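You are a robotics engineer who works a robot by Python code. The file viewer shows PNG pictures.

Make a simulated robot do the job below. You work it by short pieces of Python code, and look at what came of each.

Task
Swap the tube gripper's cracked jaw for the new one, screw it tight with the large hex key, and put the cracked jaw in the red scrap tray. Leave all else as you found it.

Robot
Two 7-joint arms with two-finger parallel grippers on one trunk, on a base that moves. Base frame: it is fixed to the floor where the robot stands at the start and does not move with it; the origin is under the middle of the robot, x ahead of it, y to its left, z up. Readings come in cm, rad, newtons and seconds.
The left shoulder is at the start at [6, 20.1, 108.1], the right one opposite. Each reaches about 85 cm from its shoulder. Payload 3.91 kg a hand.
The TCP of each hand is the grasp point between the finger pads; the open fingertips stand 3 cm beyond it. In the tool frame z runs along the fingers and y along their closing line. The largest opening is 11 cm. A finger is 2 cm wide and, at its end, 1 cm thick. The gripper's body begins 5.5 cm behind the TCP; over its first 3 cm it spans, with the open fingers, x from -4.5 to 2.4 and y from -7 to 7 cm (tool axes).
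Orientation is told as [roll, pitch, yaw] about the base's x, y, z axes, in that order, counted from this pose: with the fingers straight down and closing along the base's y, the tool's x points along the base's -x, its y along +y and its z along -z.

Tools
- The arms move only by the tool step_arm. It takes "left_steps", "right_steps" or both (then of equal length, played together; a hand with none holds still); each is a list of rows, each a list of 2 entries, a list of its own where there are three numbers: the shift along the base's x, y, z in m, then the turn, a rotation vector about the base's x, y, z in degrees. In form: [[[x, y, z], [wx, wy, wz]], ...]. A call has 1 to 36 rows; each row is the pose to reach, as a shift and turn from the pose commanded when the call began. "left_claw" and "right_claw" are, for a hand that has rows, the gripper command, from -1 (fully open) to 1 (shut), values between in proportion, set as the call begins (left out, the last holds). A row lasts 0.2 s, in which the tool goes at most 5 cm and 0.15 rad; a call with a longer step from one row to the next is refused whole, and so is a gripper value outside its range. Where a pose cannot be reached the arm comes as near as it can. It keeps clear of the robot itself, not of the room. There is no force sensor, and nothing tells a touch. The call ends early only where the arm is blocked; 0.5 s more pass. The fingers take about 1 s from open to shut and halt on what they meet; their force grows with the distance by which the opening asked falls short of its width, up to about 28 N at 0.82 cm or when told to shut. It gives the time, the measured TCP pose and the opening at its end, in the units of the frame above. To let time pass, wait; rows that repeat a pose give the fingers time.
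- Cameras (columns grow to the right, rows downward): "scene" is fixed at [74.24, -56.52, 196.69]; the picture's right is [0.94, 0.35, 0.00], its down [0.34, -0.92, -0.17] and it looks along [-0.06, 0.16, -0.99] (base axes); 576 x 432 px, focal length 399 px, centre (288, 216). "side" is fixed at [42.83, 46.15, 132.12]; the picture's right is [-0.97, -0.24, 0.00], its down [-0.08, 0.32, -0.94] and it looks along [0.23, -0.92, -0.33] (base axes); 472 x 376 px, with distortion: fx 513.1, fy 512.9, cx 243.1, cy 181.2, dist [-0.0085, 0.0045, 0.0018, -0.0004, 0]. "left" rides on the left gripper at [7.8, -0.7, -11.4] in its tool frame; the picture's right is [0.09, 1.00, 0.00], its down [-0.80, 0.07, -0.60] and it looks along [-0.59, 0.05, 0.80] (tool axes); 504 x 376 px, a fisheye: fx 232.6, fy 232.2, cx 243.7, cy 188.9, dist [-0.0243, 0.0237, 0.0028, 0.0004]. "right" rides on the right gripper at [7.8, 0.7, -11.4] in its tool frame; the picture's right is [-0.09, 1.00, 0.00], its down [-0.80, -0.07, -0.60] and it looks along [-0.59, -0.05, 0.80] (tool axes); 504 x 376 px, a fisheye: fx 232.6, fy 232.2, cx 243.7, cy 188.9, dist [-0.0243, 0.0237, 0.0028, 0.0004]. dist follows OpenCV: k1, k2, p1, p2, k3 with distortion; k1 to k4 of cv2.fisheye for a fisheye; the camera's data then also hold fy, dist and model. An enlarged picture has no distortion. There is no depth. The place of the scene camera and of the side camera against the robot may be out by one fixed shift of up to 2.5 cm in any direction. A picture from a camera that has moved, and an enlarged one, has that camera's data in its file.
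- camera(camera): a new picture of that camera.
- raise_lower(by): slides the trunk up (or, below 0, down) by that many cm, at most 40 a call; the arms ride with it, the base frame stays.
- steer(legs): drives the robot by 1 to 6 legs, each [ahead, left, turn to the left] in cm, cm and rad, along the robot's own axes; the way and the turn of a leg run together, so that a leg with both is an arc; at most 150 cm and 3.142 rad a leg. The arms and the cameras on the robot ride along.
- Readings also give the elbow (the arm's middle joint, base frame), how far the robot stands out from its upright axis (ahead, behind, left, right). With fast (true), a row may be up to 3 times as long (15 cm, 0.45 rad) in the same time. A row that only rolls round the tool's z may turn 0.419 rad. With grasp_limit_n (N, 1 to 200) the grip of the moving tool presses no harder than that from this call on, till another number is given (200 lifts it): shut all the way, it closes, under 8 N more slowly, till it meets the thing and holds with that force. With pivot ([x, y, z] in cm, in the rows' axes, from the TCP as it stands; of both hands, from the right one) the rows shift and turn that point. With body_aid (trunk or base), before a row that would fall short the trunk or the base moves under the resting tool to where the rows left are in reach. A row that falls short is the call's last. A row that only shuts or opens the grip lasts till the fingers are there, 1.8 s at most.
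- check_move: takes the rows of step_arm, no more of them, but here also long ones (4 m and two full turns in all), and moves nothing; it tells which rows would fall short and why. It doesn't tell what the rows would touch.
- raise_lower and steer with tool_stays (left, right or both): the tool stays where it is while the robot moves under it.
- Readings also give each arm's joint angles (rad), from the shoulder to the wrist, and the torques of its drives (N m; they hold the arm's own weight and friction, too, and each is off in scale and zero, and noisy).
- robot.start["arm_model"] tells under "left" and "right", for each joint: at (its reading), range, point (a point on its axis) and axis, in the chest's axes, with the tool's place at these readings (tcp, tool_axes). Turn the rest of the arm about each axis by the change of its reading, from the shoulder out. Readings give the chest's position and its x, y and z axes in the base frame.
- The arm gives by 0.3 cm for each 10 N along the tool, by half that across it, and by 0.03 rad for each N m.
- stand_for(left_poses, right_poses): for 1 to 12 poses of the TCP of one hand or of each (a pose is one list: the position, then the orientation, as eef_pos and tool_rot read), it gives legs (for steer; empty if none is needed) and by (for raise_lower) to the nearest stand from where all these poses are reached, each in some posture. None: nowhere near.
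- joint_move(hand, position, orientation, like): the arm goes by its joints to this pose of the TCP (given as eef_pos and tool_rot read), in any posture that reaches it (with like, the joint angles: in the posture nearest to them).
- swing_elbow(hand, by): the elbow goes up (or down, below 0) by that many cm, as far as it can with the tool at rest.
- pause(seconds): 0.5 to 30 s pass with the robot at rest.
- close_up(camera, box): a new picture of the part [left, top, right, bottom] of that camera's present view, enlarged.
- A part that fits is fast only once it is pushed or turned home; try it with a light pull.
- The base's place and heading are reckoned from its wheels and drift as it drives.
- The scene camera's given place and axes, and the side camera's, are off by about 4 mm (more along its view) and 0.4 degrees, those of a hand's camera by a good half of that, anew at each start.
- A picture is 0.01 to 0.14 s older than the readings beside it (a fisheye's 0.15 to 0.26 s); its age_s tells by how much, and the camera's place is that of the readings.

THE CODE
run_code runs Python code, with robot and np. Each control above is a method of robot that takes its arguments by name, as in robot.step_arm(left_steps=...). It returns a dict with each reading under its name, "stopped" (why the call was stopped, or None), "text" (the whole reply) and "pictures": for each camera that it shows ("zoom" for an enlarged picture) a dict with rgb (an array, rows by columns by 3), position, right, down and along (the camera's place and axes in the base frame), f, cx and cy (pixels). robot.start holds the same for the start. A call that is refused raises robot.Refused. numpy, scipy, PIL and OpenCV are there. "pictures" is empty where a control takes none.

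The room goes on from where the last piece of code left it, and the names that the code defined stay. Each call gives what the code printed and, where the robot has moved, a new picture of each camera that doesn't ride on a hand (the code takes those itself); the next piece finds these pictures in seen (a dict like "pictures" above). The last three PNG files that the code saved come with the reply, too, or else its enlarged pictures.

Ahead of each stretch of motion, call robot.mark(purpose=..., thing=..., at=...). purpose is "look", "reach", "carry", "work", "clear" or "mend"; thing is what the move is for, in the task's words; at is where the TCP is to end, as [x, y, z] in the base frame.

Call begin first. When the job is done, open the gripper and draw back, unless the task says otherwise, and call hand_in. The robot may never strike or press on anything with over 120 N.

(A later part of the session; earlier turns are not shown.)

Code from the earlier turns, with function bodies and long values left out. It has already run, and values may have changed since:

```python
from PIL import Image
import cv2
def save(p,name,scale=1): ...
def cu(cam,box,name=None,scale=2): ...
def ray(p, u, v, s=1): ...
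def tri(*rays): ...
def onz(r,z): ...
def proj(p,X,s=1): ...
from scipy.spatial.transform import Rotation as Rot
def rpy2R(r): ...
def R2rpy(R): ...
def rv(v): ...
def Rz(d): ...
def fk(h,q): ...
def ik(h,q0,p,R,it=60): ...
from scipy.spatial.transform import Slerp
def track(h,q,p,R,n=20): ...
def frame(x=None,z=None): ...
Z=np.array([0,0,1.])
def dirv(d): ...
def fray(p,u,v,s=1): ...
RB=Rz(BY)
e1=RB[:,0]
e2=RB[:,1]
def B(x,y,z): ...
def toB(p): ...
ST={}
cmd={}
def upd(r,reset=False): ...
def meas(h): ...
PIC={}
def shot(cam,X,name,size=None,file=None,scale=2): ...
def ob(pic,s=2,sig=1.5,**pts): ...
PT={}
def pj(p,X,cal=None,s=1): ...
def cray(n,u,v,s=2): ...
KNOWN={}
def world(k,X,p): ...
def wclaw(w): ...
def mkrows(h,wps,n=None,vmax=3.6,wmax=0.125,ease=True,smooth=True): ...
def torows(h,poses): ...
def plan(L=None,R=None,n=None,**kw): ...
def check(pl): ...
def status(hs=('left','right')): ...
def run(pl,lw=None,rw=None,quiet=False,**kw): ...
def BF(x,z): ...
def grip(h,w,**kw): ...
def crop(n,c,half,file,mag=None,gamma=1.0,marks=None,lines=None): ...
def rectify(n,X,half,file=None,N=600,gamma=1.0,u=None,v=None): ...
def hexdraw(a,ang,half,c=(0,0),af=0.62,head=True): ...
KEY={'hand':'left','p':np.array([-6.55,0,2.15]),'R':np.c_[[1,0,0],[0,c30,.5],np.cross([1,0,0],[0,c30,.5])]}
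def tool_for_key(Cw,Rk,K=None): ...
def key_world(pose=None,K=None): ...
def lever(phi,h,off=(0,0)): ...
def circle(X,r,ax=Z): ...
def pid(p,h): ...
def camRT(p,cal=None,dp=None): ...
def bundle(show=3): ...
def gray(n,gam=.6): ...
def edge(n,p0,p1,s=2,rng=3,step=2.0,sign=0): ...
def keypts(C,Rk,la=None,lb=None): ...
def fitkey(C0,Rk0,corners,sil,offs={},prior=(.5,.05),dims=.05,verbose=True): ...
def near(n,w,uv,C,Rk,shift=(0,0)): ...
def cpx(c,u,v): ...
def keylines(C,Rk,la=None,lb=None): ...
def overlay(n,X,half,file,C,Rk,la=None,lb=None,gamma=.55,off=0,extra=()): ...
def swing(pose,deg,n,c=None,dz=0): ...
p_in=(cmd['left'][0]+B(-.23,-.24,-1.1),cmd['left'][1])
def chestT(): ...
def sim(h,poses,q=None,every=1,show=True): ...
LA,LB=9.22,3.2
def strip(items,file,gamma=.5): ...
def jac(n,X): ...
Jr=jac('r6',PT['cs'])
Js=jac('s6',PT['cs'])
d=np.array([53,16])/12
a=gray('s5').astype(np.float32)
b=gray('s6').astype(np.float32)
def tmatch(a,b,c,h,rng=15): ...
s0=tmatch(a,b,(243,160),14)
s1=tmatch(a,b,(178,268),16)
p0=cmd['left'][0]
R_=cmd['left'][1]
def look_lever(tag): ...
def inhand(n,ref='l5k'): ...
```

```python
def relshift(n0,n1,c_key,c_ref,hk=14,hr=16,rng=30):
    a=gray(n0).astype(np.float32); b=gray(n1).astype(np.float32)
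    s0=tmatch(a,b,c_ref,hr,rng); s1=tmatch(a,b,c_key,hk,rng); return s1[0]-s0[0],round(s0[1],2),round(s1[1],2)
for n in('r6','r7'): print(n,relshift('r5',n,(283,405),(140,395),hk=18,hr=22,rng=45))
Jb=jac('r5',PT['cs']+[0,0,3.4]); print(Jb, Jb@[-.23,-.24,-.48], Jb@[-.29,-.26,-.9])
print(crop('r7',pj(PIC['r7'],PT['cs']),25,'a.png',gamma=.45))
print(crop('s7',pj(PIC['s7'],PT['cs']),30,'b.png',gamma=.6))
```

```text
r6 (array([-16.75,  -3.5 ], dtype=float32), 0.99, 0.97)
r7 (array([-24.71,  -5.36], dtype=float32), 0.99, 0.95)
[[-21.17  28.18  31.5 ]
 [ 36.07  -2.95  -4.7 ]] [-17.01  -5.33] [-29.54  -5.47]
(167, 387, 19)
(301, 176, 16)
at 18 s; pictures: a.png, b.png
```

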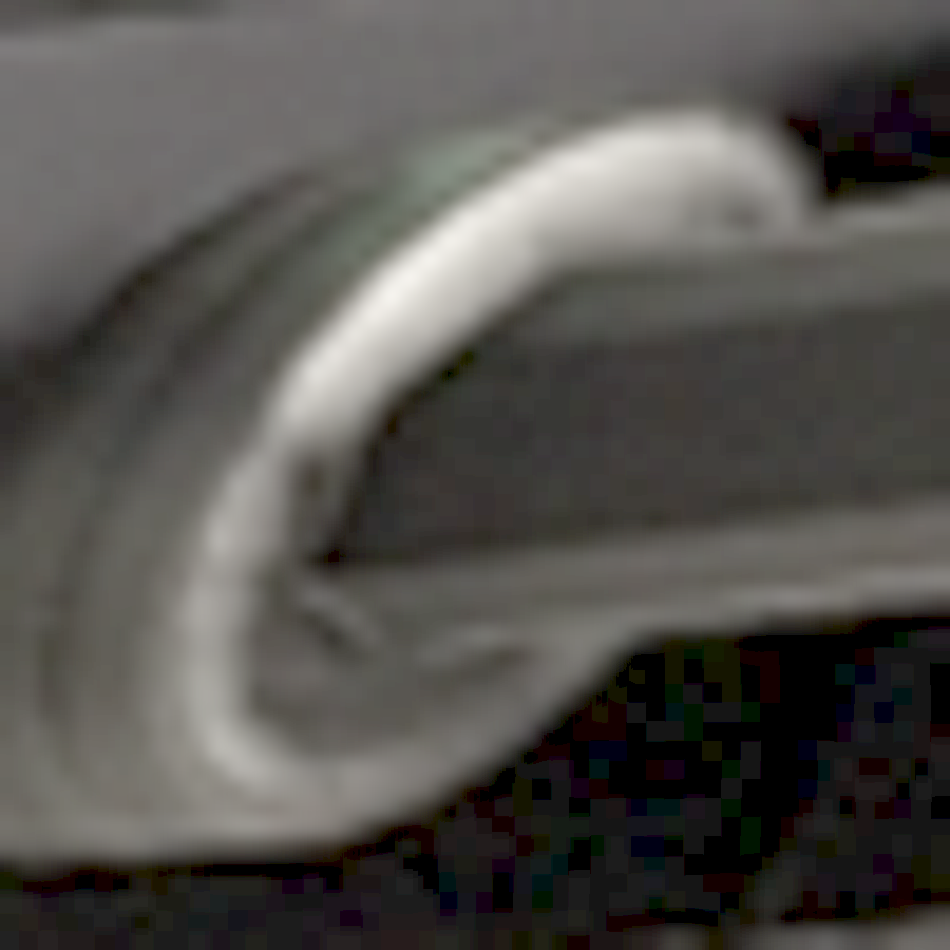

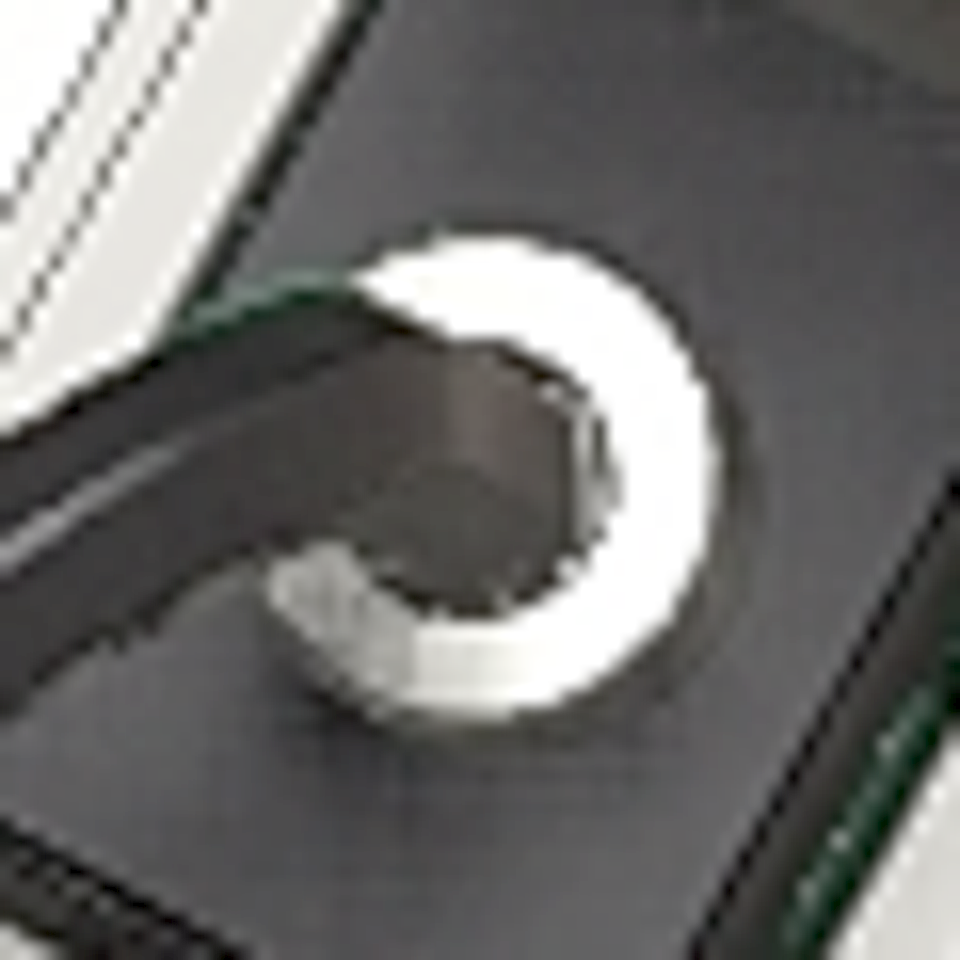

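```python
def disp(tag):
    dr=relshift('r5','r'+tag,(283,405),(140,395),hk=18,hr=22,rng=45)
    a=gray('s5').astype(np.float32); b=gray('s'+tag).astype(np.float32)
    o=np.array([PIC['s'+tag]['cx']-PIC['s5']['cx'],PIC['s'+tag]['cy']-PIC['s5']['cy']])
    s1=tmatch(a,b,(178,300),22,20); s2=tmatch(a,b,(136,320),12,20); s0=tmatch(a,b,(243,160),14)
    Js=jac('s5',PT['cs']+B(-3,-6,3))
    A=np.vstack([Jb,Js]); y=np.r_[dr[0],(s1[0]+s2[0])/2-o]
    x=np.linalg.lstsq(A,y,rcond=None)[0]
    print(tag,'o',o,s0[0],s1,s2,'disp',x,'res',A@x-y,'tip',x+[.25,.24,.68])
disp('6');disp('7')
```

```text
6 o [0.6 1.2] [0.7  1.11] (array([-2.85,  5.1 ], dtype=float32), 0.9852189421653748) (array([-2.7 ,  5.15], dtype=float32), 0.9566362500190735) disp [-0.16 -0.21 -0.45] res [-0.04  0.52 -0.64 -0.49] tip [0.09 0.03 0.23]
7 o [0.6 1.2] [0.7  1.11] (array([-3.03,  4.84], dtype=float32), 0.981985330581665) (array([-2.89,  4.91], dtype=float32), 0.9562411308288574) disp [-0.24 -0.22 -0.75] res [-0.06  0.75 -0.92 -0.7 ] tip [ 0.01  0.02 -0.07]
at 18 s; pictures: none, as the robot has not moved
```

```python
def tipw(pose=None):
    C,Rk=key_world(pose or cmd[KEY['hand']]); return C+LB*Rk[:,1]
def about(pose,deg,d=(0,0,0),c=None):
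    c=tipw(pose) if c is None else c; Q=Rz(deg); return (c+Q@(pose[0]-c)+B(*d),Q@pose[1])
P0=cmd['left']
r=run({'left':[about(P0,-1.5,(0,0,-.08)),about(P0,-2.5,(0,0,-.14)),about(P0,0,(0,0,-.2)),about(P0,2.5,(0,0,-.26)),about(P0,0,(0,0,-.32))]})
look_lever('8'); inhand('l8k'); disp('8')
```

```text
left B [ 62.09 -47.38 100.96] err [ 0.3   0.1  -0.01] rot err deg [0.24 0.09 0.02] w 0.52
   q [-0.09  1.64  1.36  1.86 -2.61  1.59  2.98] tq [ -5.62 -14.48   5.77  -0.25  -1.03  -0.38   0.17] elbow [ 57.76 -10.73 106.94]
   t 19.7 chest [ 14.48 -30.   108.03] stopped None
(166, 347, 8)
mark shift px [-0.36  0.34] 0.99
8 o [0.6 1.2] [0.7  1.11] (array([0.49, 6.74], dtype=float32), 0.9380586743354797) (array([0.92, 6.84], dtype=float32), 0.9602512121200562) disp [-0.19 -0.23 -1.16] res [-0.1   1.33 -1.64 -1.25] tip [ 0.06  0.01 -0.48]
at 20 s; pictures: scene, side, a.png
```

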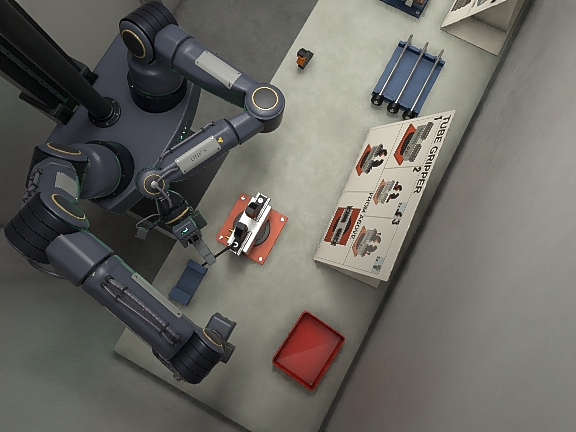

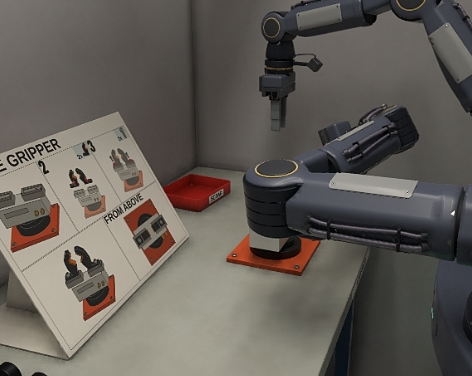

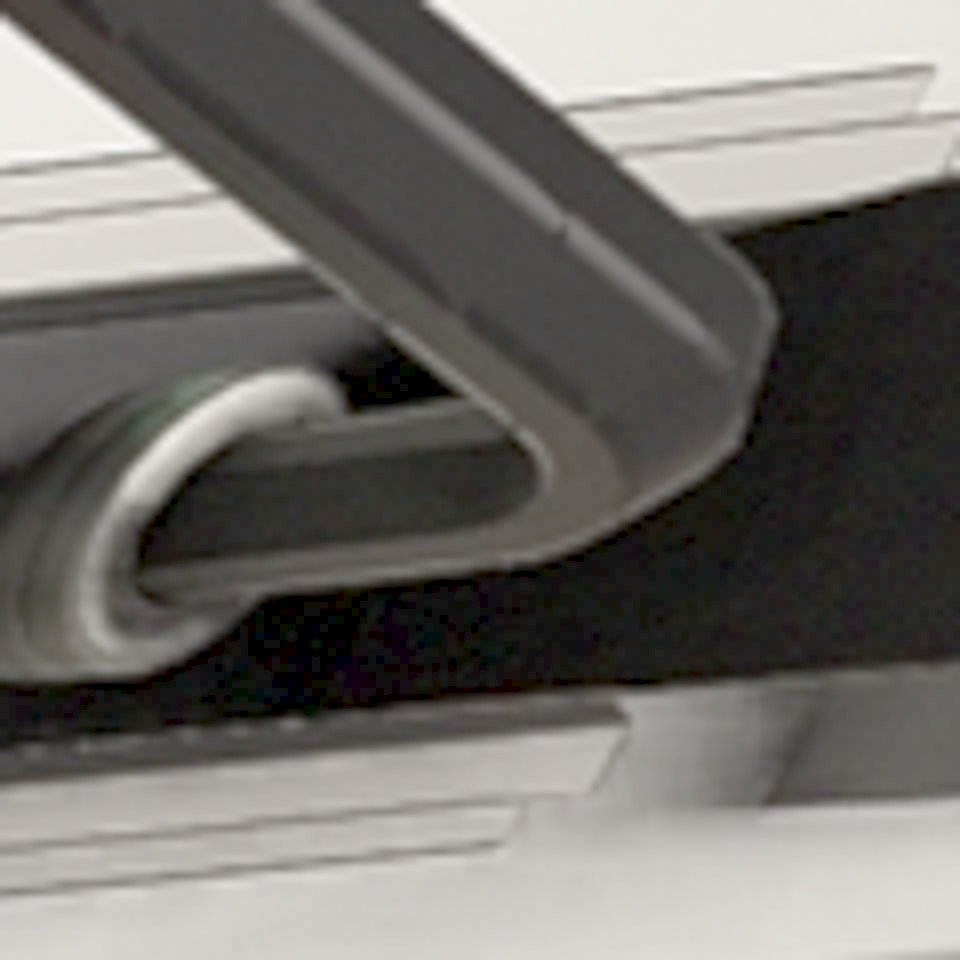

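```python
robot.mark(purpose='work',thing='loosen the cracked jaw\'s screw with the large hex key',at=list(about(cmd['left'],24)[0]))
PIN=cmd['left']; AX=tipw(PIN)
TQ0=np.array(ST['left_joint torques'])
r=run({'left':[about(PIN,a,(0,0,-.03),AX) for a in(2,5,8,11)]})
look_lever('9'); inhand('l9k')
def lever_angle(tag,file='b.png'):
    a=rectify('s'+tag,PT['cs']+[0,0,LB-.45],10,N=900,gamma=.7); Image.fromarray(a).save(file)
lever_angle('9')
```

```text
left B [ 63.01 -48.25 101.04] err [0.18 0.01 0.1 ] rot err deg [0.31 0.04 0.02] w 0.52
   q [-0.19  1.74  1.42  1.73 -2.7   1.77  3.01] tq [ -5.27 -15.13   4.97  -0.13  -0.92  -0.33   0.1 ] elbow [ 56.93 -15.19 104.59]
   t 21.0 chest [ 14.49 -29.91 107.99] stopped None
(166, 347, 8)
mark shift px [0.14 0.6 ] 0.96
at 21 s; pictures: scene, side, a.png, b.png
```

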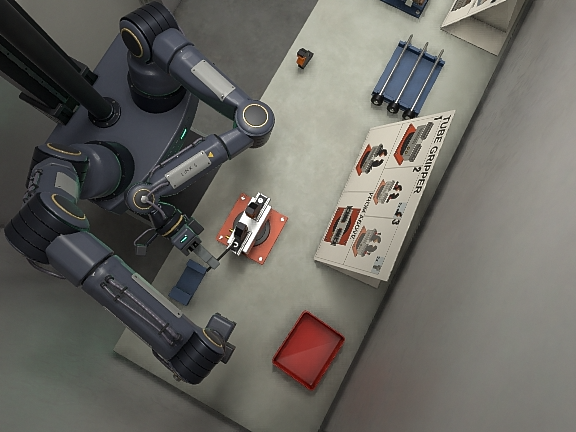

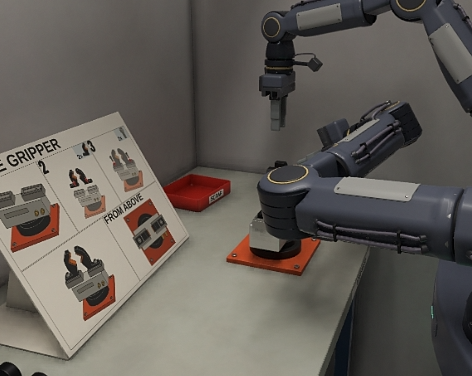

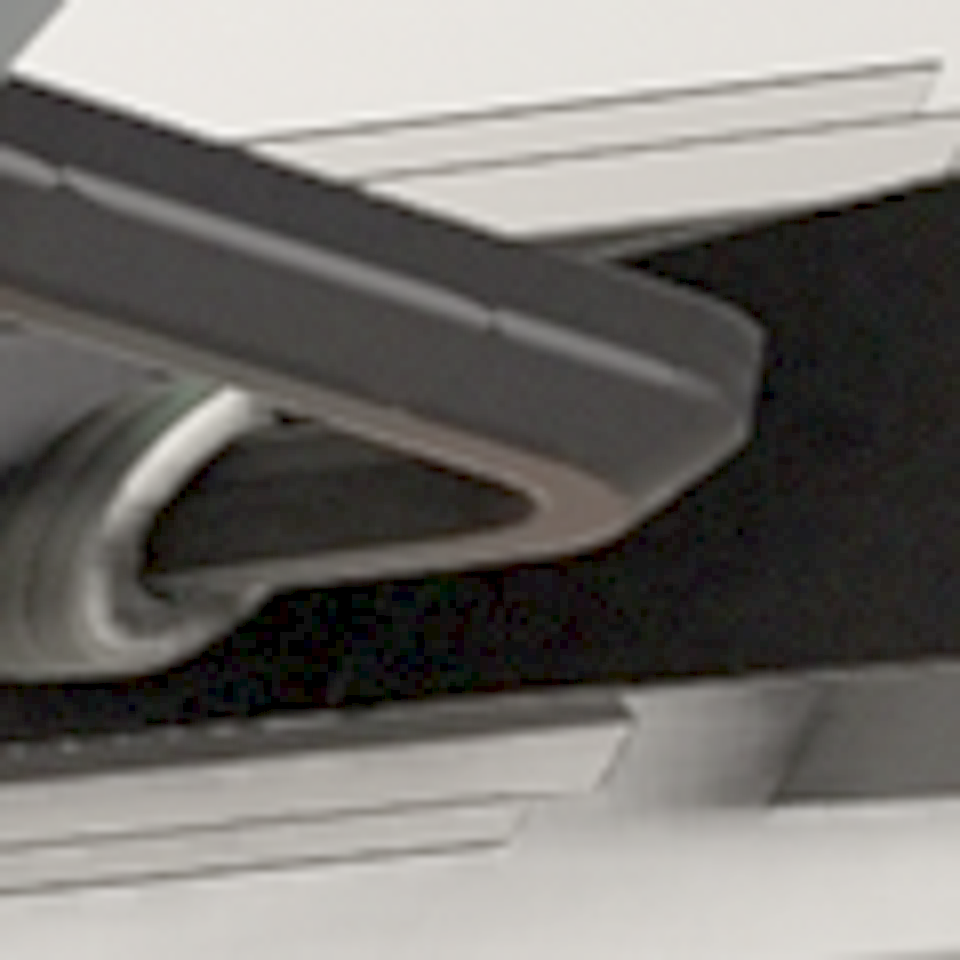

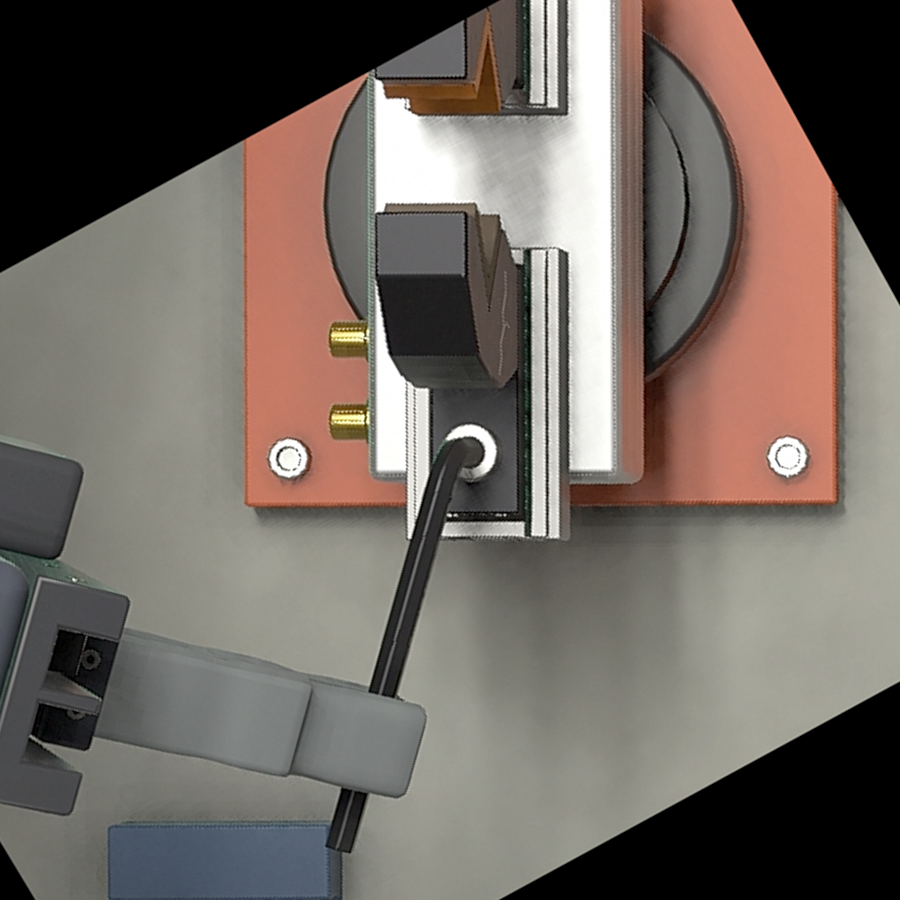

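```python
r=run({'left':[about(PIN,a,(0,0,-.03),AX) for a in(14,17,20,23)]})
look_lever('10'); inhand('l10k'); lever_angle('10')
```

```text
left B [ 64.3  -48.9  100.82] err [ 0.19 -0.03 -0.12] rot err deg [ 0.35  0.1  -0.  ] w 0.52
   q [-0.29  1.83  1.51  1.57 -2.83  1.92  3.02] tq [ -5.54 -15.24   4.42   0.59  -0.76  -0.61   0.22] elbow [ 55.43 -19.1  103.06]
   t 22.1 chest [ 14.49 -29.93 107.97] stopped None
(166, 347, 8)
mark shift px [-0.68  0.12] 0.86
at 22 s; pictures: scene, side, a.png, b.png
```

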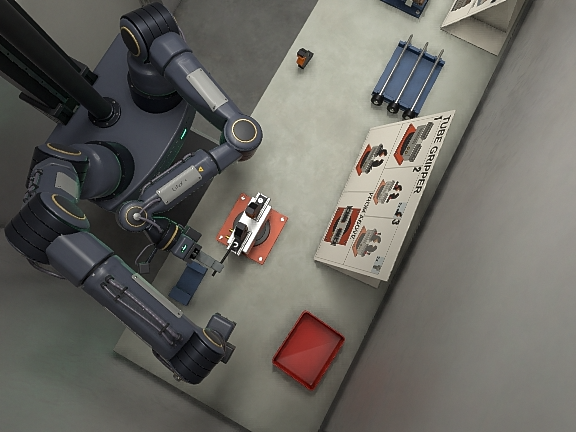

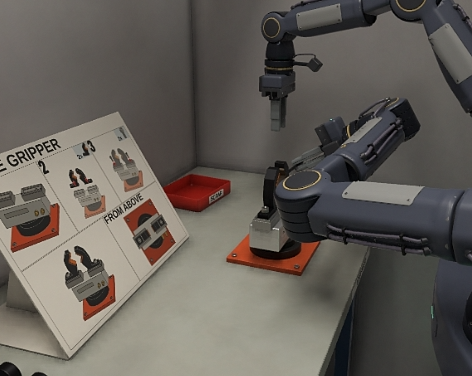

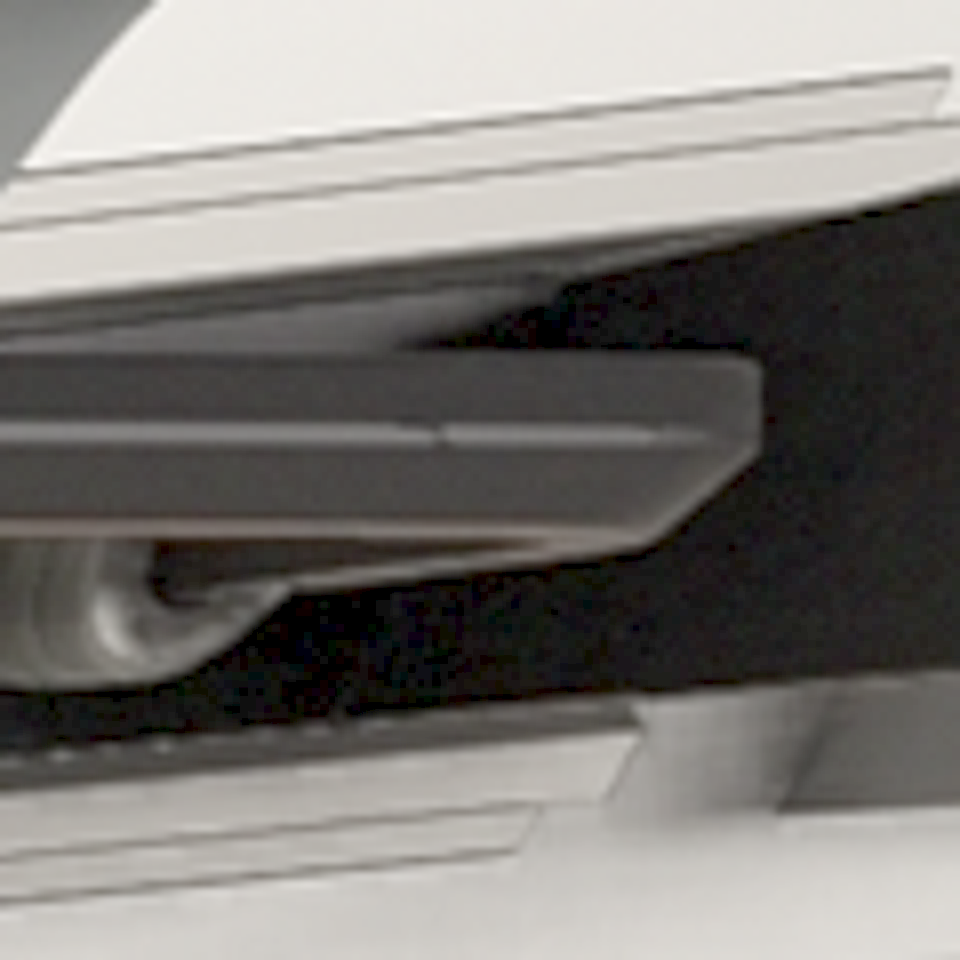

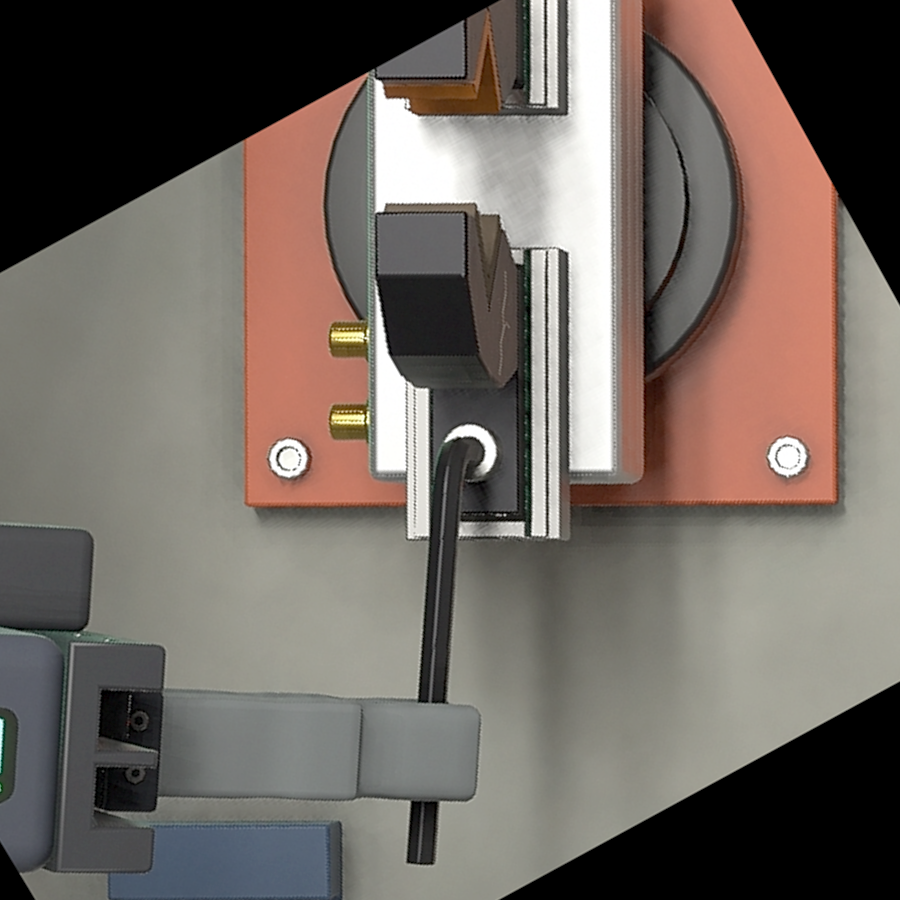

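```python
TQ1=np.array(ST['left_joint torques']); P1=cmd['left']
robot.mark(purpose='carry',thing='large hex key out of the socket, to the right hand',at=list(B(60,-49,109.5)))
r=run({'left':[about(P1,-1,(0,0,.2),AX),about(P1,-2,(0,0,.7),AX),about(P1,-3,(-.4,-.3,1.6),AX),about(P1,-4,(-1.3,-.8,2.6),AX)]})
def wrench(h,dtq):
    cp,cA=chestT(); P,R_,pts,axs=fk(h,np.array(ST[h+'_joint angles']))
    J=np.vstack([np.cross(axs,(P-pts)/100).T,axs.T]); W=1/np.array([.5,.6,.3,.3,.08,.08,.04])
    w=np.linalg.lstsq(J.T*W[:,None],dtq*W,rcond=None)[0]
    return cA.T@w[:3],cA.T@w[3:]
F,M=wrench('left',TQ1-np.array(ST['left_joint torques'])); print('F',toB(F),'M',toB(M),'Mz about screw',(M+np.cross((P1[0]-AX)/100,F))[2])
shot('scene',PT['cs']+B(-1,-2,2),'s11',None); shot('right',PT['cs']+[0,0,1],'r11',50)
ims=[rectify(n,PT['cs'],1.0,N=450,gamma=.7) for n in('s11','r11','S1')]
Image.fromarray(np.vstack([np.hstack(ims),np.hstack([hexdraw(a,20,1.0) for a in ims])])).save('a.png')
```

```text
left B [ 62.38 -49.55 103.55] err [ 0.01 -0.05  0.01] rot err deg [0.2  0.22 0.04] w 0.52
   q [-0.32  1.78  1.53  1.61 -2.76  1.93  3.  ] tq [ -4.48 -16.38   5.03  -0.27  -0.88  -0.01   0.05] elbow [ 55.81 -19.39 104.97]
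   t 23.2 chest [ 14.46 -29.86 107.76] stopped None
F [-1.9  -0.72 -2.86] M [-0.43 -0.54 -0.28] Mz about screw -0.3879248705247129
at 23 s; pictures: scene, side, a.png
```

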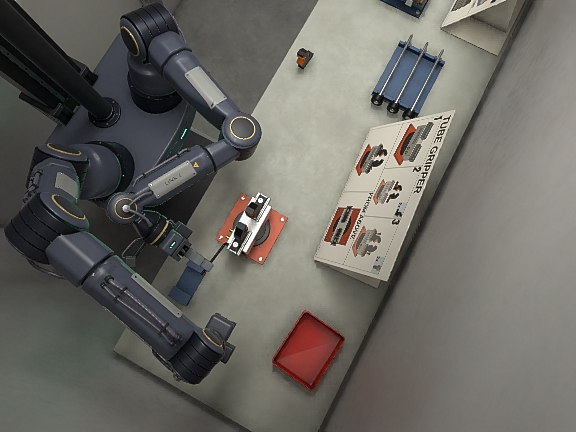

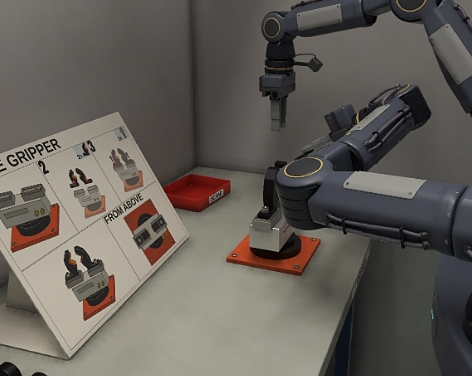

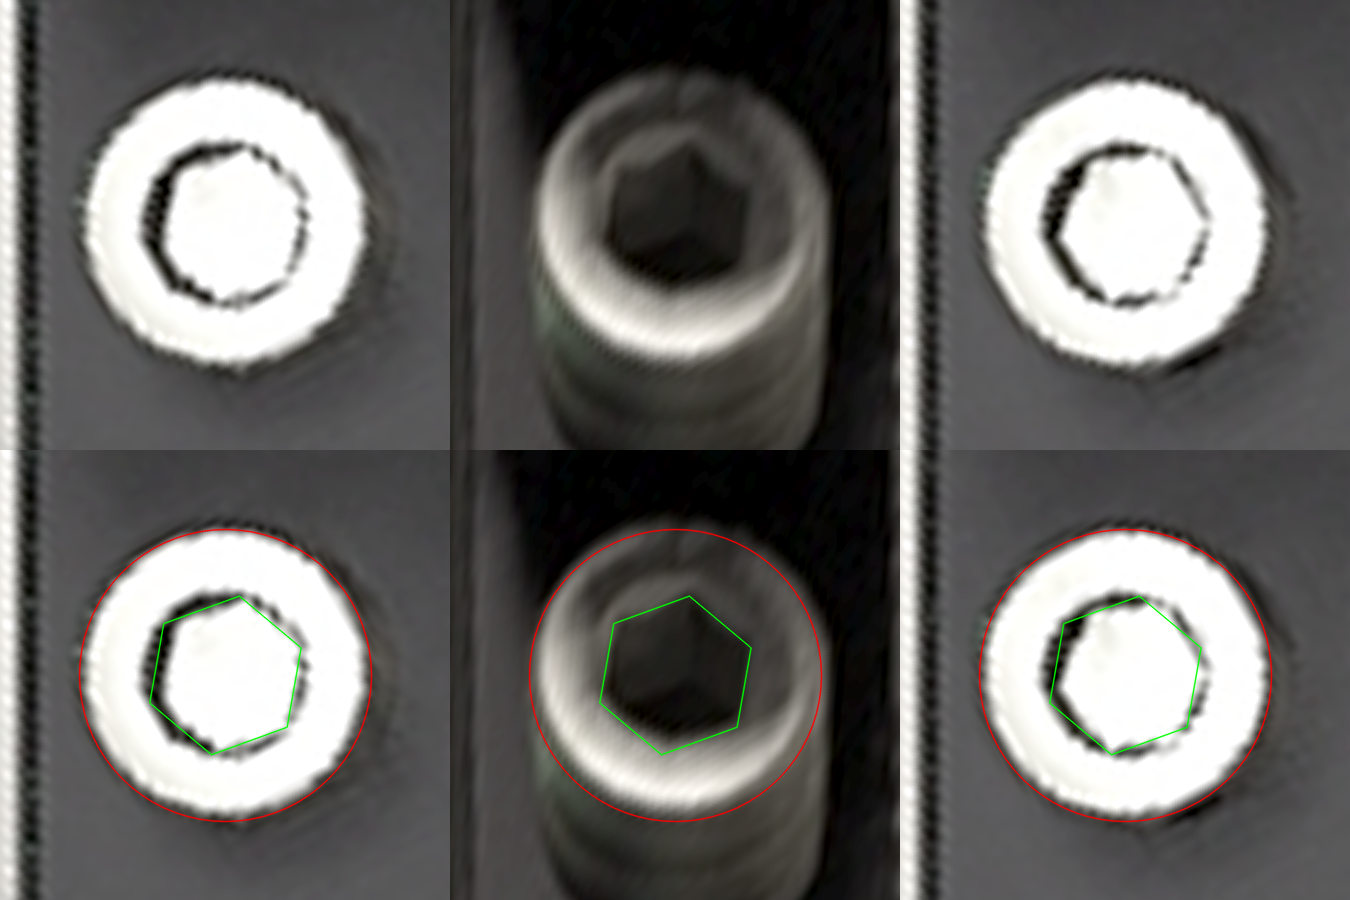

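```python
def upright(Cw,beta):
    b=RB@dirv(beta); return Cw,np.c_[-Z,b,np.cross(-Z,b)]
def axial(beta):   # right tool: z down, short arm away from the camera
    return frame(x=-(RB@dirv(beta)),z=-Z)
for beta,Cw in((20,B(63,-48,116)),(0,B(63,-47,116)),(-15,B(62,-47,116))):
    HL=tool_for_key(*upright(Cw,beta))
    Lp=mkrows('left',[HL]); print(beta,len(Lp),toB(HL[0])); sim('left',Lp,every=4)
    Rp=mkrows('right',[(B(72,-59,120),Rz(beta/2)@cmd['right'][1]),(Cw+Z*5,axial(beta))],n=len(Lp)); sim('right',Rp,every=20)
    print(robot.check_move(left_steps=torows('left',Lp),right_steps=torows('right',Rp))['text'])
```

```text
20 17 [ 61.35 -46.62 109.45]
0 [-0.32  1.78  1.52  1.61 -2.78  1.92  2.97] 0.0 elbow [ 55.74 -19.28 104.82]
4 [-0.29  1.66  1.33  1.73 -2.82  1.85  2.72] 0.0 elbow [ 56.61 -17.11 108.34]
8 [-0.26  1.46  1.12  1.87 -2.84  1.7   2.49] 0.0 elbow [ 56.82 -13.95 114.04]
12 [-0.32  1.15  0.81  1.99 -2.84  1.42  2.42] 0.0 elbow [ 53.61 -11.48 124.05]
16 [-0.86  0.83  0.01  2.05 -2.84  1.1   2.8 ] 0.094 elbow [ 40.68 -17.19 135.63]
0 [-0.1   0.66 -0.43  1.05 -0.08  1.39 -0.24] 0.0 elbow [ 44.97 -54.85 133.59]
16 [-0.53  0.28 -0.33  1.33 -0.25  1.62 -0.15] 0.0 elbow [ 32.49 -54.3  139.89]
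every row is in reach
0 19 [ 61.92 -45.14 109.45]
0 [-0.31  1.78  1.52  1.62 -2.78  1.92  2.97] 0.0 elbow [ 55.77 -19.17 104.7 ]
4 [-0.24  1.64  1.31  1.78 -2.84  1.78  2.78] 0.0 elbow [ 57.06 -15.49 108.21]
8 [-0.24  1.32  0.97  1.94 -2.84  1.51  2.78] 0.0 elbow [ 56.09 -11.53 118.38]
12 [-0.48  0.94  0.41  2.05 -2.84  1.2   2.98] 0.202 elbow [ 48.56 -12.37 130.74]
16 [ 0.32  2.04  1.67  2.06 -2.84  0.89  0.8 ] 0.189 elbow [52.85 -3.48 90.15]
18 [ 0.35  1.95  1.64  2.04 -2.75  0.81  0.72] 0.0 elbow [53.78 -1.33 92.41]
0 [-0.1   0.66 -0.44  1.05 -0.08  1.39 -0.23] 0.0 elbow [ 45.   -54.83 133.57]
18 [-0.59  0.29 -0.39  1.33 -0.23  1.62  0.21] 0.0 elbow [ 32.53 -53.53 140.03]
left hand would fall short: row 12, 13, 14, 15, 16, 17, 18, 19 (row 12: joint 5, 7 at its end (1 is at the shoulder); short by 0.3 cm and 0.07 rad; another posture of the arm reaches the last pose; with body_aid the robot looks for a place from which the rows are in reach)
-15 20 [ 61.44 -44.92 109.45]
0 [-0.31  1.78  1.52  1.62 -2.78  1.92  2.97] 0.0 elbow [ 55.79 -19.11 104.63]
4 [-0.22  1.61  1.27  1.82 -2.84  1.73  2.85] 0.0 elbow [ 57.27 -14.55 109.02]
8 [-0.28  1.21  0.82  1.98 -2.84  1.4   2.98] 0.053 elbow [ 54.72 -11.16 121.95]
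12 [-0.27  1.01  0.57  2.1  -2.84  1.17  2.98] 0.476 elbow [ 51.79  -8.21 127.39]
16 [ 0.4   1.86  1.54  2.01 -2.72  0.58  0.96] 0.0 elbow [54.    1.43 94.28]
19 [ 0.41  1.57  1.41  1.95 -2.5   0.31  0.84] 0.0 elbow [ 55.24   5.43 103.15]
0 [-0.1   0.66 -0.44  1.05 -0.08  1.39 -0.23] 0.0 elbow [ 45.01 -54.82 133.56]
19 [-0.65  0.27 -0.44  1.36 -0.23  1.61  0.48] 0.0 elbow [ 31.56 -53.7  140.23]
left hand would fall short: row 10, 11, 12, 13, 14, 15, 16, 17, 18, 19, 20 (row 10: joint 5, 7 at its end (1 is at the shoulder); short by 0.3 cm and 0.122 rad; another posture of the arm reaches the last pose; with body_aid the robot looks for a place from which the rows are in reach)
at 23 s; pictures: scene, side
```

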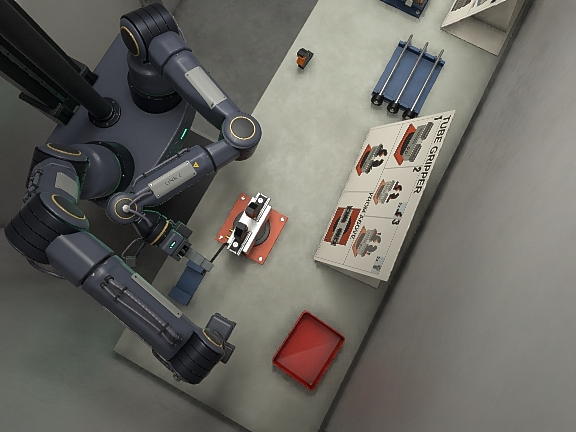

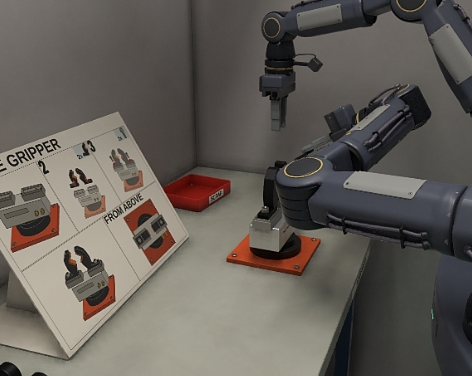

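```python
for beta,Cw in((35,B(64,-47,115)),(50,B(64,-47,115)),(50,B(64,-47,112))):
    HL=tool_for_key(*upright(Cw,beta))
    Lp=mkrows('left',[HL]); print(beta,len(Lp),toB(HL[0])); sim('left',Lp,every=4)
    Rp=mkrows('right',[(B(73,-59,120),Rz(beta/2)@cmd['right'][1]),(Cw+Z*5,axial(beta))],n=len(Lp)); sim('right',Rp,every=20)
    print(robot.check_move(left_steps=torows('left',Lp),right_steps=torows('right',Rp))['text'])
    print('key corner/tips',[ (toB(key_world(p)[0]).round(1),toB(tipw(p)).round(1),toB(key_world(p)[0]+LA*key_world(p)[1][:,0]).round(1)) for p in Lp[::5]])
```

```text
35 16 [ 62.05 -46.09 108.45]
0 [-0.32  1.78  1.52  1.61 -2.77  1.93  2.97] 0.0 elbow [ 55.72 -19.34 104.87]
4 [-0.32  1.66  1.34  1.69 -2.78  1.9   2.69] 0.0 elbow [ 56.32 -18.02 108.67]
8 [-0.3   1.51  1.15  1.8  -2.81  1.82  2.4 ] 0.0 elbow [ 56.53 -15.88 113.14]
12 [-0.28  1.33  0.98  1.92 -2.84  1.66  2.13] 0.0 elbow [ 55.87 -13.03 118.33]
15 [-0.3   1.2   0.86  1.98 -2.84  1.54  2.03] 0.0 elbow [ 54.47 -11.72 122.33]
0 [-0.1   0.66 -0.43  1.05 -0.08  1.4  -0.24] 0.0 elbow [ 44.99 -54.85 133.57]
15 [-0.49  0.31 -0.28  1.32 -0.26  1.6  -0.39] 0.0 elbow [ 33.6  -53.96 139.66]
every row is in reach
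key corner/tips [(array([ 65.2, -43.2, 102.8]), array([ 65.2, -43.1,  99.6]), array([ 63.8, -52.3, 102.5])), (array([ 66. , -43.2, 108.1]), array([ 67.1, -41.9, 105.4]), array([ 63.6, -50.7, 103.3])), (array([ 65.5, -45. , 112.7]), array([ 67.6, -43. , 111.4]), array([ 63.7, -48.7, 104.5])), (array([ 64., -47., 115.]), array([ 66.6, -45.2, 115. ]), array([ 64. , -47. , 105.8]))]
50 16 [ 61.88 -46.63 108.45]
0 [-0.32  1.78  1.52  1.6  -2.77  1.93  2.97] 0.0 elbow [ 55.68 -19.45 104.9 ]
4 [-0.36  1.67  1.36  1.62 -2.75  1.96  2.69] 0.0 elbow [ 55.8  -19.43 108.83]
8 [-0.39  1.54  1.18  1.68 -2.74  1.95  2.39] 0.0 elbow [ 55.6  -18.87 112.97]
12 [-0.4   1.41  1.01  1.77 -2.74  1.88  2.09] 0.0 elbow [ 55.02 -17.69 117.24]
15 [-0.41  1.34  0.93  1.83 -2.75  1.83  1.95] 0.0 elbow [ 54.51 -16.84 119.5 ]
0 [-0.09  0.66 -0.43  1.05 -0.08  1.4  -0.25] 0.0 elbow [ 44.98 -54.87 133.57]
15 [-0.46  0.31 -0.23  1.32 -0.27  1.6  -0.64] 0.0 elbow [ 33.69 -54.32 139.56]
every row is in reach
key corner/tips [(array([ 65.1, -43.2, 102.8]), array([ 65.2, -43.1,  99.6]), array([ 63.8, -52.3, 102.5])), (array([ 65.6, -43.2, 108. ]), array([ 66.5, -41.7, 105.3]), array([ 63.6, -50.7, 103.2])), (array([ 65.1, -44.9, 112.6]), array([ 66.7, -42.5, 111.3]), array([ 63.7, -48.7, 104.4])), (array([ 64., -47., 115.]), array([ 66.1, -44.5, 115. ]), array([ 64. , -47. , 105.8]))]
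50 16 [ 61.88 -46.63 105.45]
0 [-0.32  1.78  1.52  1.6  -2.77  1.93  2.97] 0.0 elbow [ 55.68 -19.44 104.85]
4 [-0.35  1.68  1.35  1.62 -2.76  1.95  2.7 ] 0.0 elbow [ 55.83 -19.4  108.33]
8 [-0.38  1.57  1.16  1.68 -2.76  1.94  2.42] 0.0 elbow [ 55.7  -18.99 112.04]
12 [-0.4   1.46  0.97  1.77 -2.77  1.89  2.14] 0.0 elbow [ 55.22 -18.2  115.91]
15 [-0.41  1.39  0.87  1.82 -2.79  1.85  2.  ] 0.0 elbow [ 54.79 -17.65 117.98]
0 [-0.09  0.66 -0.43  1.05 -0.08  1.4  -0.25] 0.0 elbow [ 44.98 -54.87 133.57]
15 [-0.44  0.31 -0.24  1.41 -0.27  1.51 -0.63] 0.0 elbow [ 33.78 -54.47 139.5 ]
every row is in reach
key corner/tips [(array([ 65.1, -43.2, 102.8]), array([ 65.2, -43.1,  99.6]), array([ 63.8, -52.3, 102.4])), (array([ 65.6, -43.2, 107. ]), array([ 66.5, -41.7, 104.3]), array([ 63.6, -50.7, 102.1])), (array([ 65.1, -44.9, 110.5]), array([ 66.7, -42.5, 109.1]), array([ 63.7, -48.7, 102.2])), (array([ 64., -47., 112.]), array([ 66.1, -44.5, 112. ]), array([ 64. , -47. , 102.8]))]
at 23 s; pictures: scene, side
```

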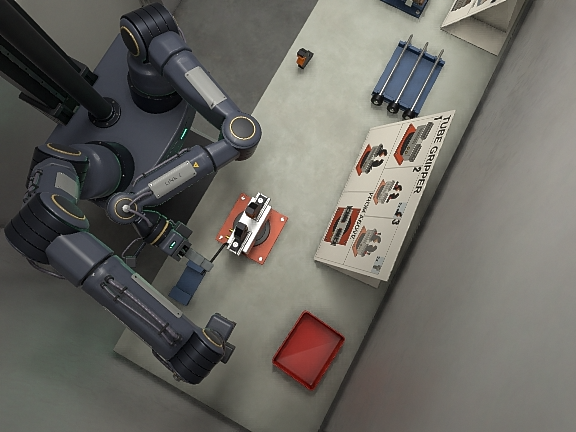

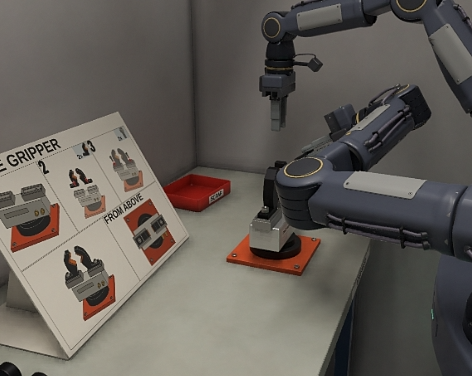

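```python
beta=40; Cw=B(64,-47.5,115)
HL=tool_for_key(*upright(Cw,beta))
mid=((cmd['left'][0]+HL[0])/2+B(-.5,-1,.5),Slerp([0,1],Rot.from_matrix([cmd['left'][1],HL[1]]))(.5).as_matrix())
Lp=mkrows('left',[mid,HL])
Rp=mkrows('right',[(B(73,-59,120),Rz(beta*.4)@cmd['right'][1]),(B(67,-51,122),Rz(beta*.85)@cmd['right'][1]),(Cw+Z*4.8,axial(beta))],n=len(Lp))
robot.mark(purpose='carry',thing='large hex key upright, to pass it to the right hand',at=list(HL[0]))
r=run({'left':Lp,'right':Rp})
shot('right',Cw+Z*1,'r12',100,'a.png'); shot('side',Cw,'d12',100,'b.png'); shot('scene',Cw,'s12',None,'c.png')
```

```text
left B [ 62.19 -46.83 108.42] err [ 0.21 -0.07 -0.03] rot err deg [ 0.32  0.09 -0.07] w 0.52
   q [-0.52  1.11  0.64  1.92 -2.65  1.55  2.22] tq [ -4.32 -15.31   3.76  -3.92  -0.82   0.85   0.04] elbow [ 50.56 -16.27 127.39]
right B [ 64.07 -47.61 119.78] err [ 0.07 -0.11 -0.02] rot err deg [ 0.02 -0.21 -0.14] w 3.0
   q [-0.47  0.3  -0.26  1.34 -0.27  1.58 -0.47] tq [-3.57 -7.75  1.67 -6.7   0.05  0.07 -0.04] elbow [ 33.34 -54.43 139.95]
   t 26.7 chest [ 14.44 -29.92 108.04] stopped None
at 27 s; pictures: scene, side, a.png, b.png, c.png
```

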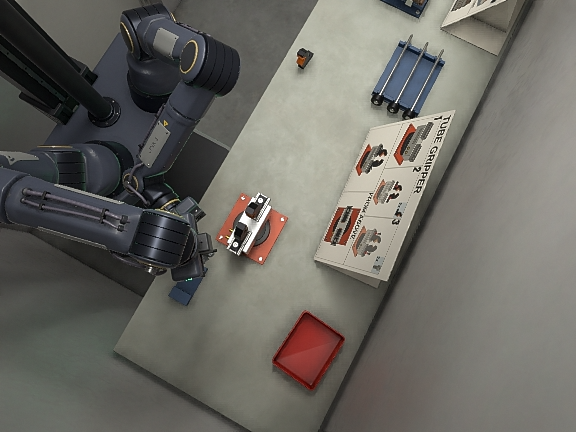

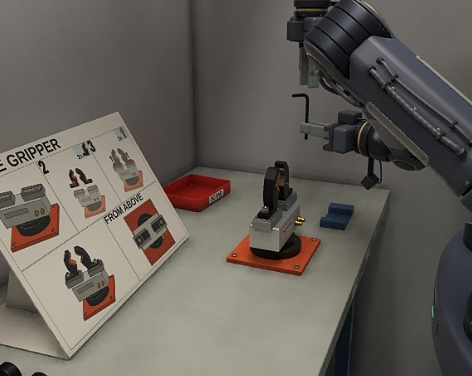

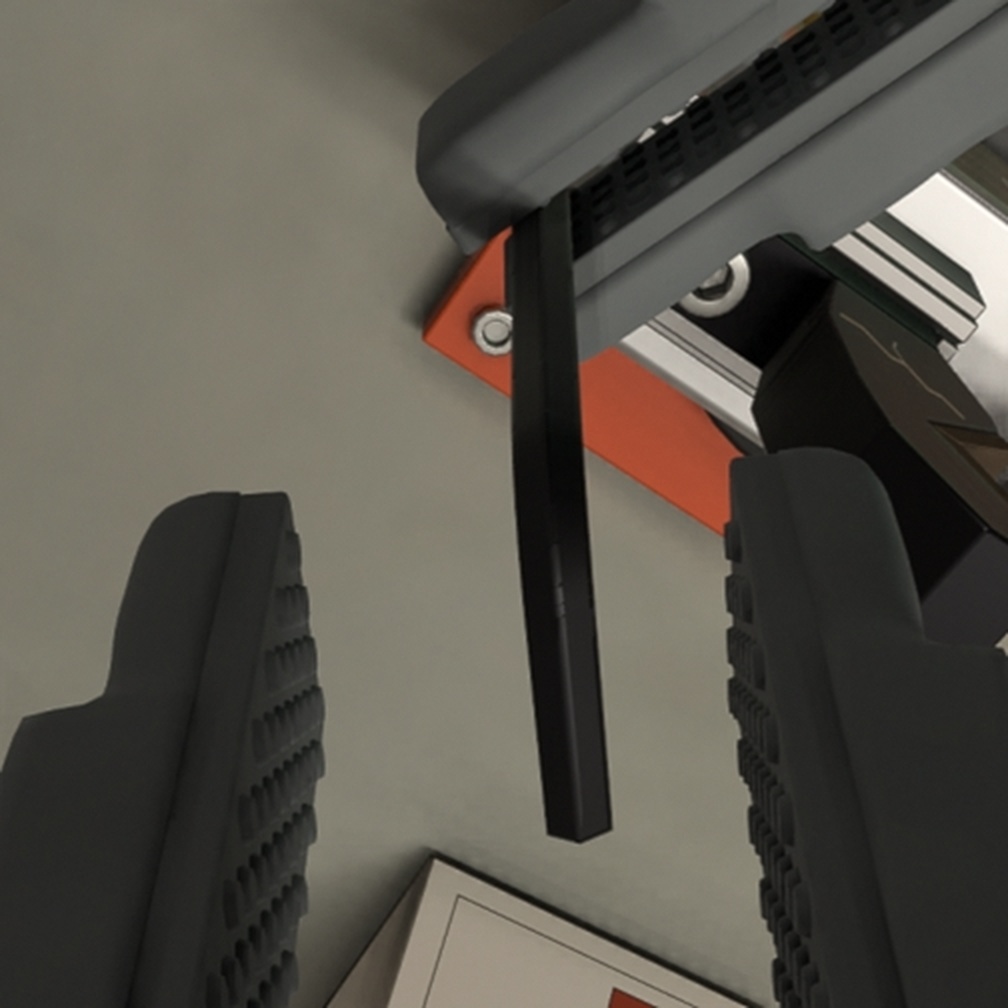

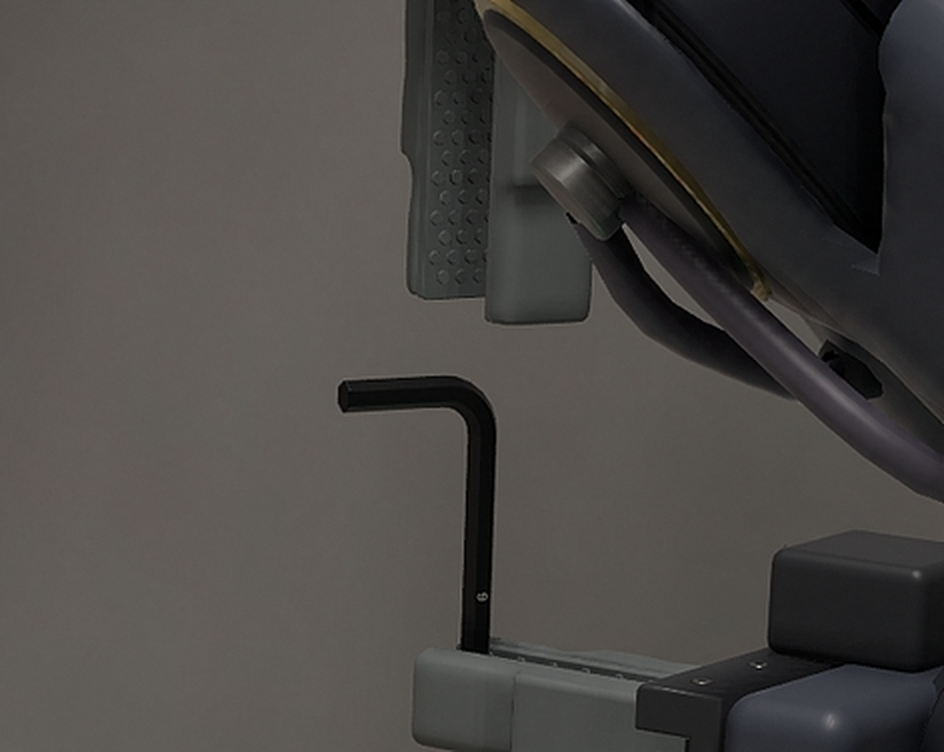

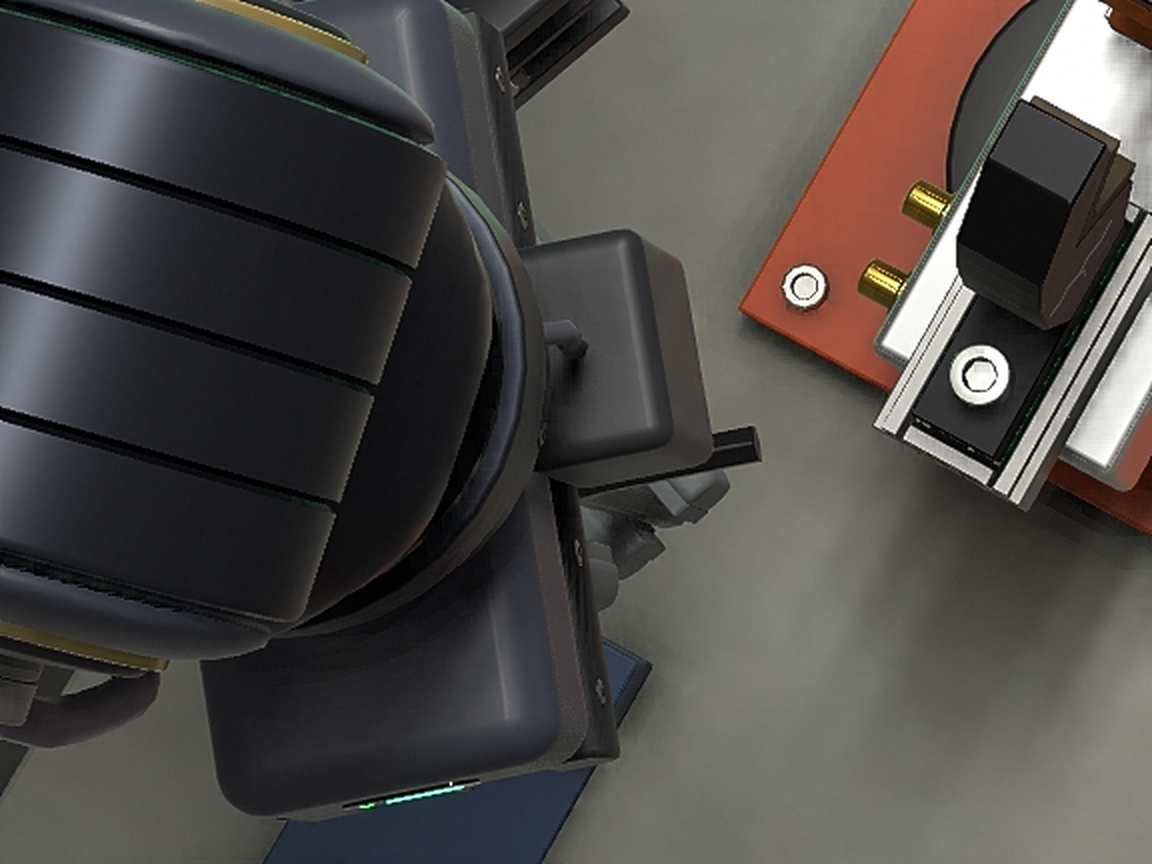

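```python
for k,v in dict(R_a=(1,-1.55,3),R_c=(1,1.55,3),R_b=(-1,-1.55,3),R_d=(-1,1.55,3)).items(): KNOWN[k]=(np.array(v,float),(0.04,0.04,0.05))
ob('r12',sig=2.5,R_a=(289,491),R_c=(730,459)); ob('r12',pA=(493,332),plA=(424,338))
ob('d12',sig=2,R_d=(486,323),R_b=(420,299))
ob('s12',pA=(805,286),cs=(980,376),plA=(740,308))
bundle()
for k in ['R_a','R_b','R_c','R_d']: print(k,PT[k])
C,Rk=key_world(cmd['left'])
for n in('r12','d12','s12'):
    S,L=keypts(C,Rk); print(n,pj(PIC[n],S,s=2).round(0).tolist())
overlay('d12',C-Z*2,100,'a.png',C,Rk); overlay('r12',C,180,'b.png',C,Rk)
```

```text
left [-0.5  -0.08  0.08] [-0.19 -0.15  0.51]
right [-0.42 -0.65  0.26] [-0.1   0.54  0.83]
scene [ 0.3   0.44 -0.21] [-0.2   0.56  0.34]
side [2.45 0.17 0.09] [-0.    0.38  0.69]
rms 5.048752651385803
  worst ('r12', 'plA') 57.5
  worst ('d12', 'R_d') 3.0
  worst ('d12', 'R_b') 2.4
R_a [ 1.36 -1.5   3.07]
R_b [-1.03 -1.57  2.47]
R_c [1.2  1.57 3.06]
R_d [-1.11  1.52  3.02]
r12 [[387.0, 998.0], [356.0, 1012.0], [361.0, 1026.0], [399.0, 1027.0], [430.0, 1013.0], [423.0, 999.0]]
d12 [[333.0, 414.0], [327.0, 403.0], [328.0, 387.0], [334.0, 381.0], [339.0, 391.0], [339.0, 408.0]]
s12 [[775.0, 443.0], [777.0, 460.0], [773.0, 458.0], [768.0, 440.0], [767.0, 423.0], [770.0, 425.0]]
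at 27 s; pictures: a.png, b.png
```

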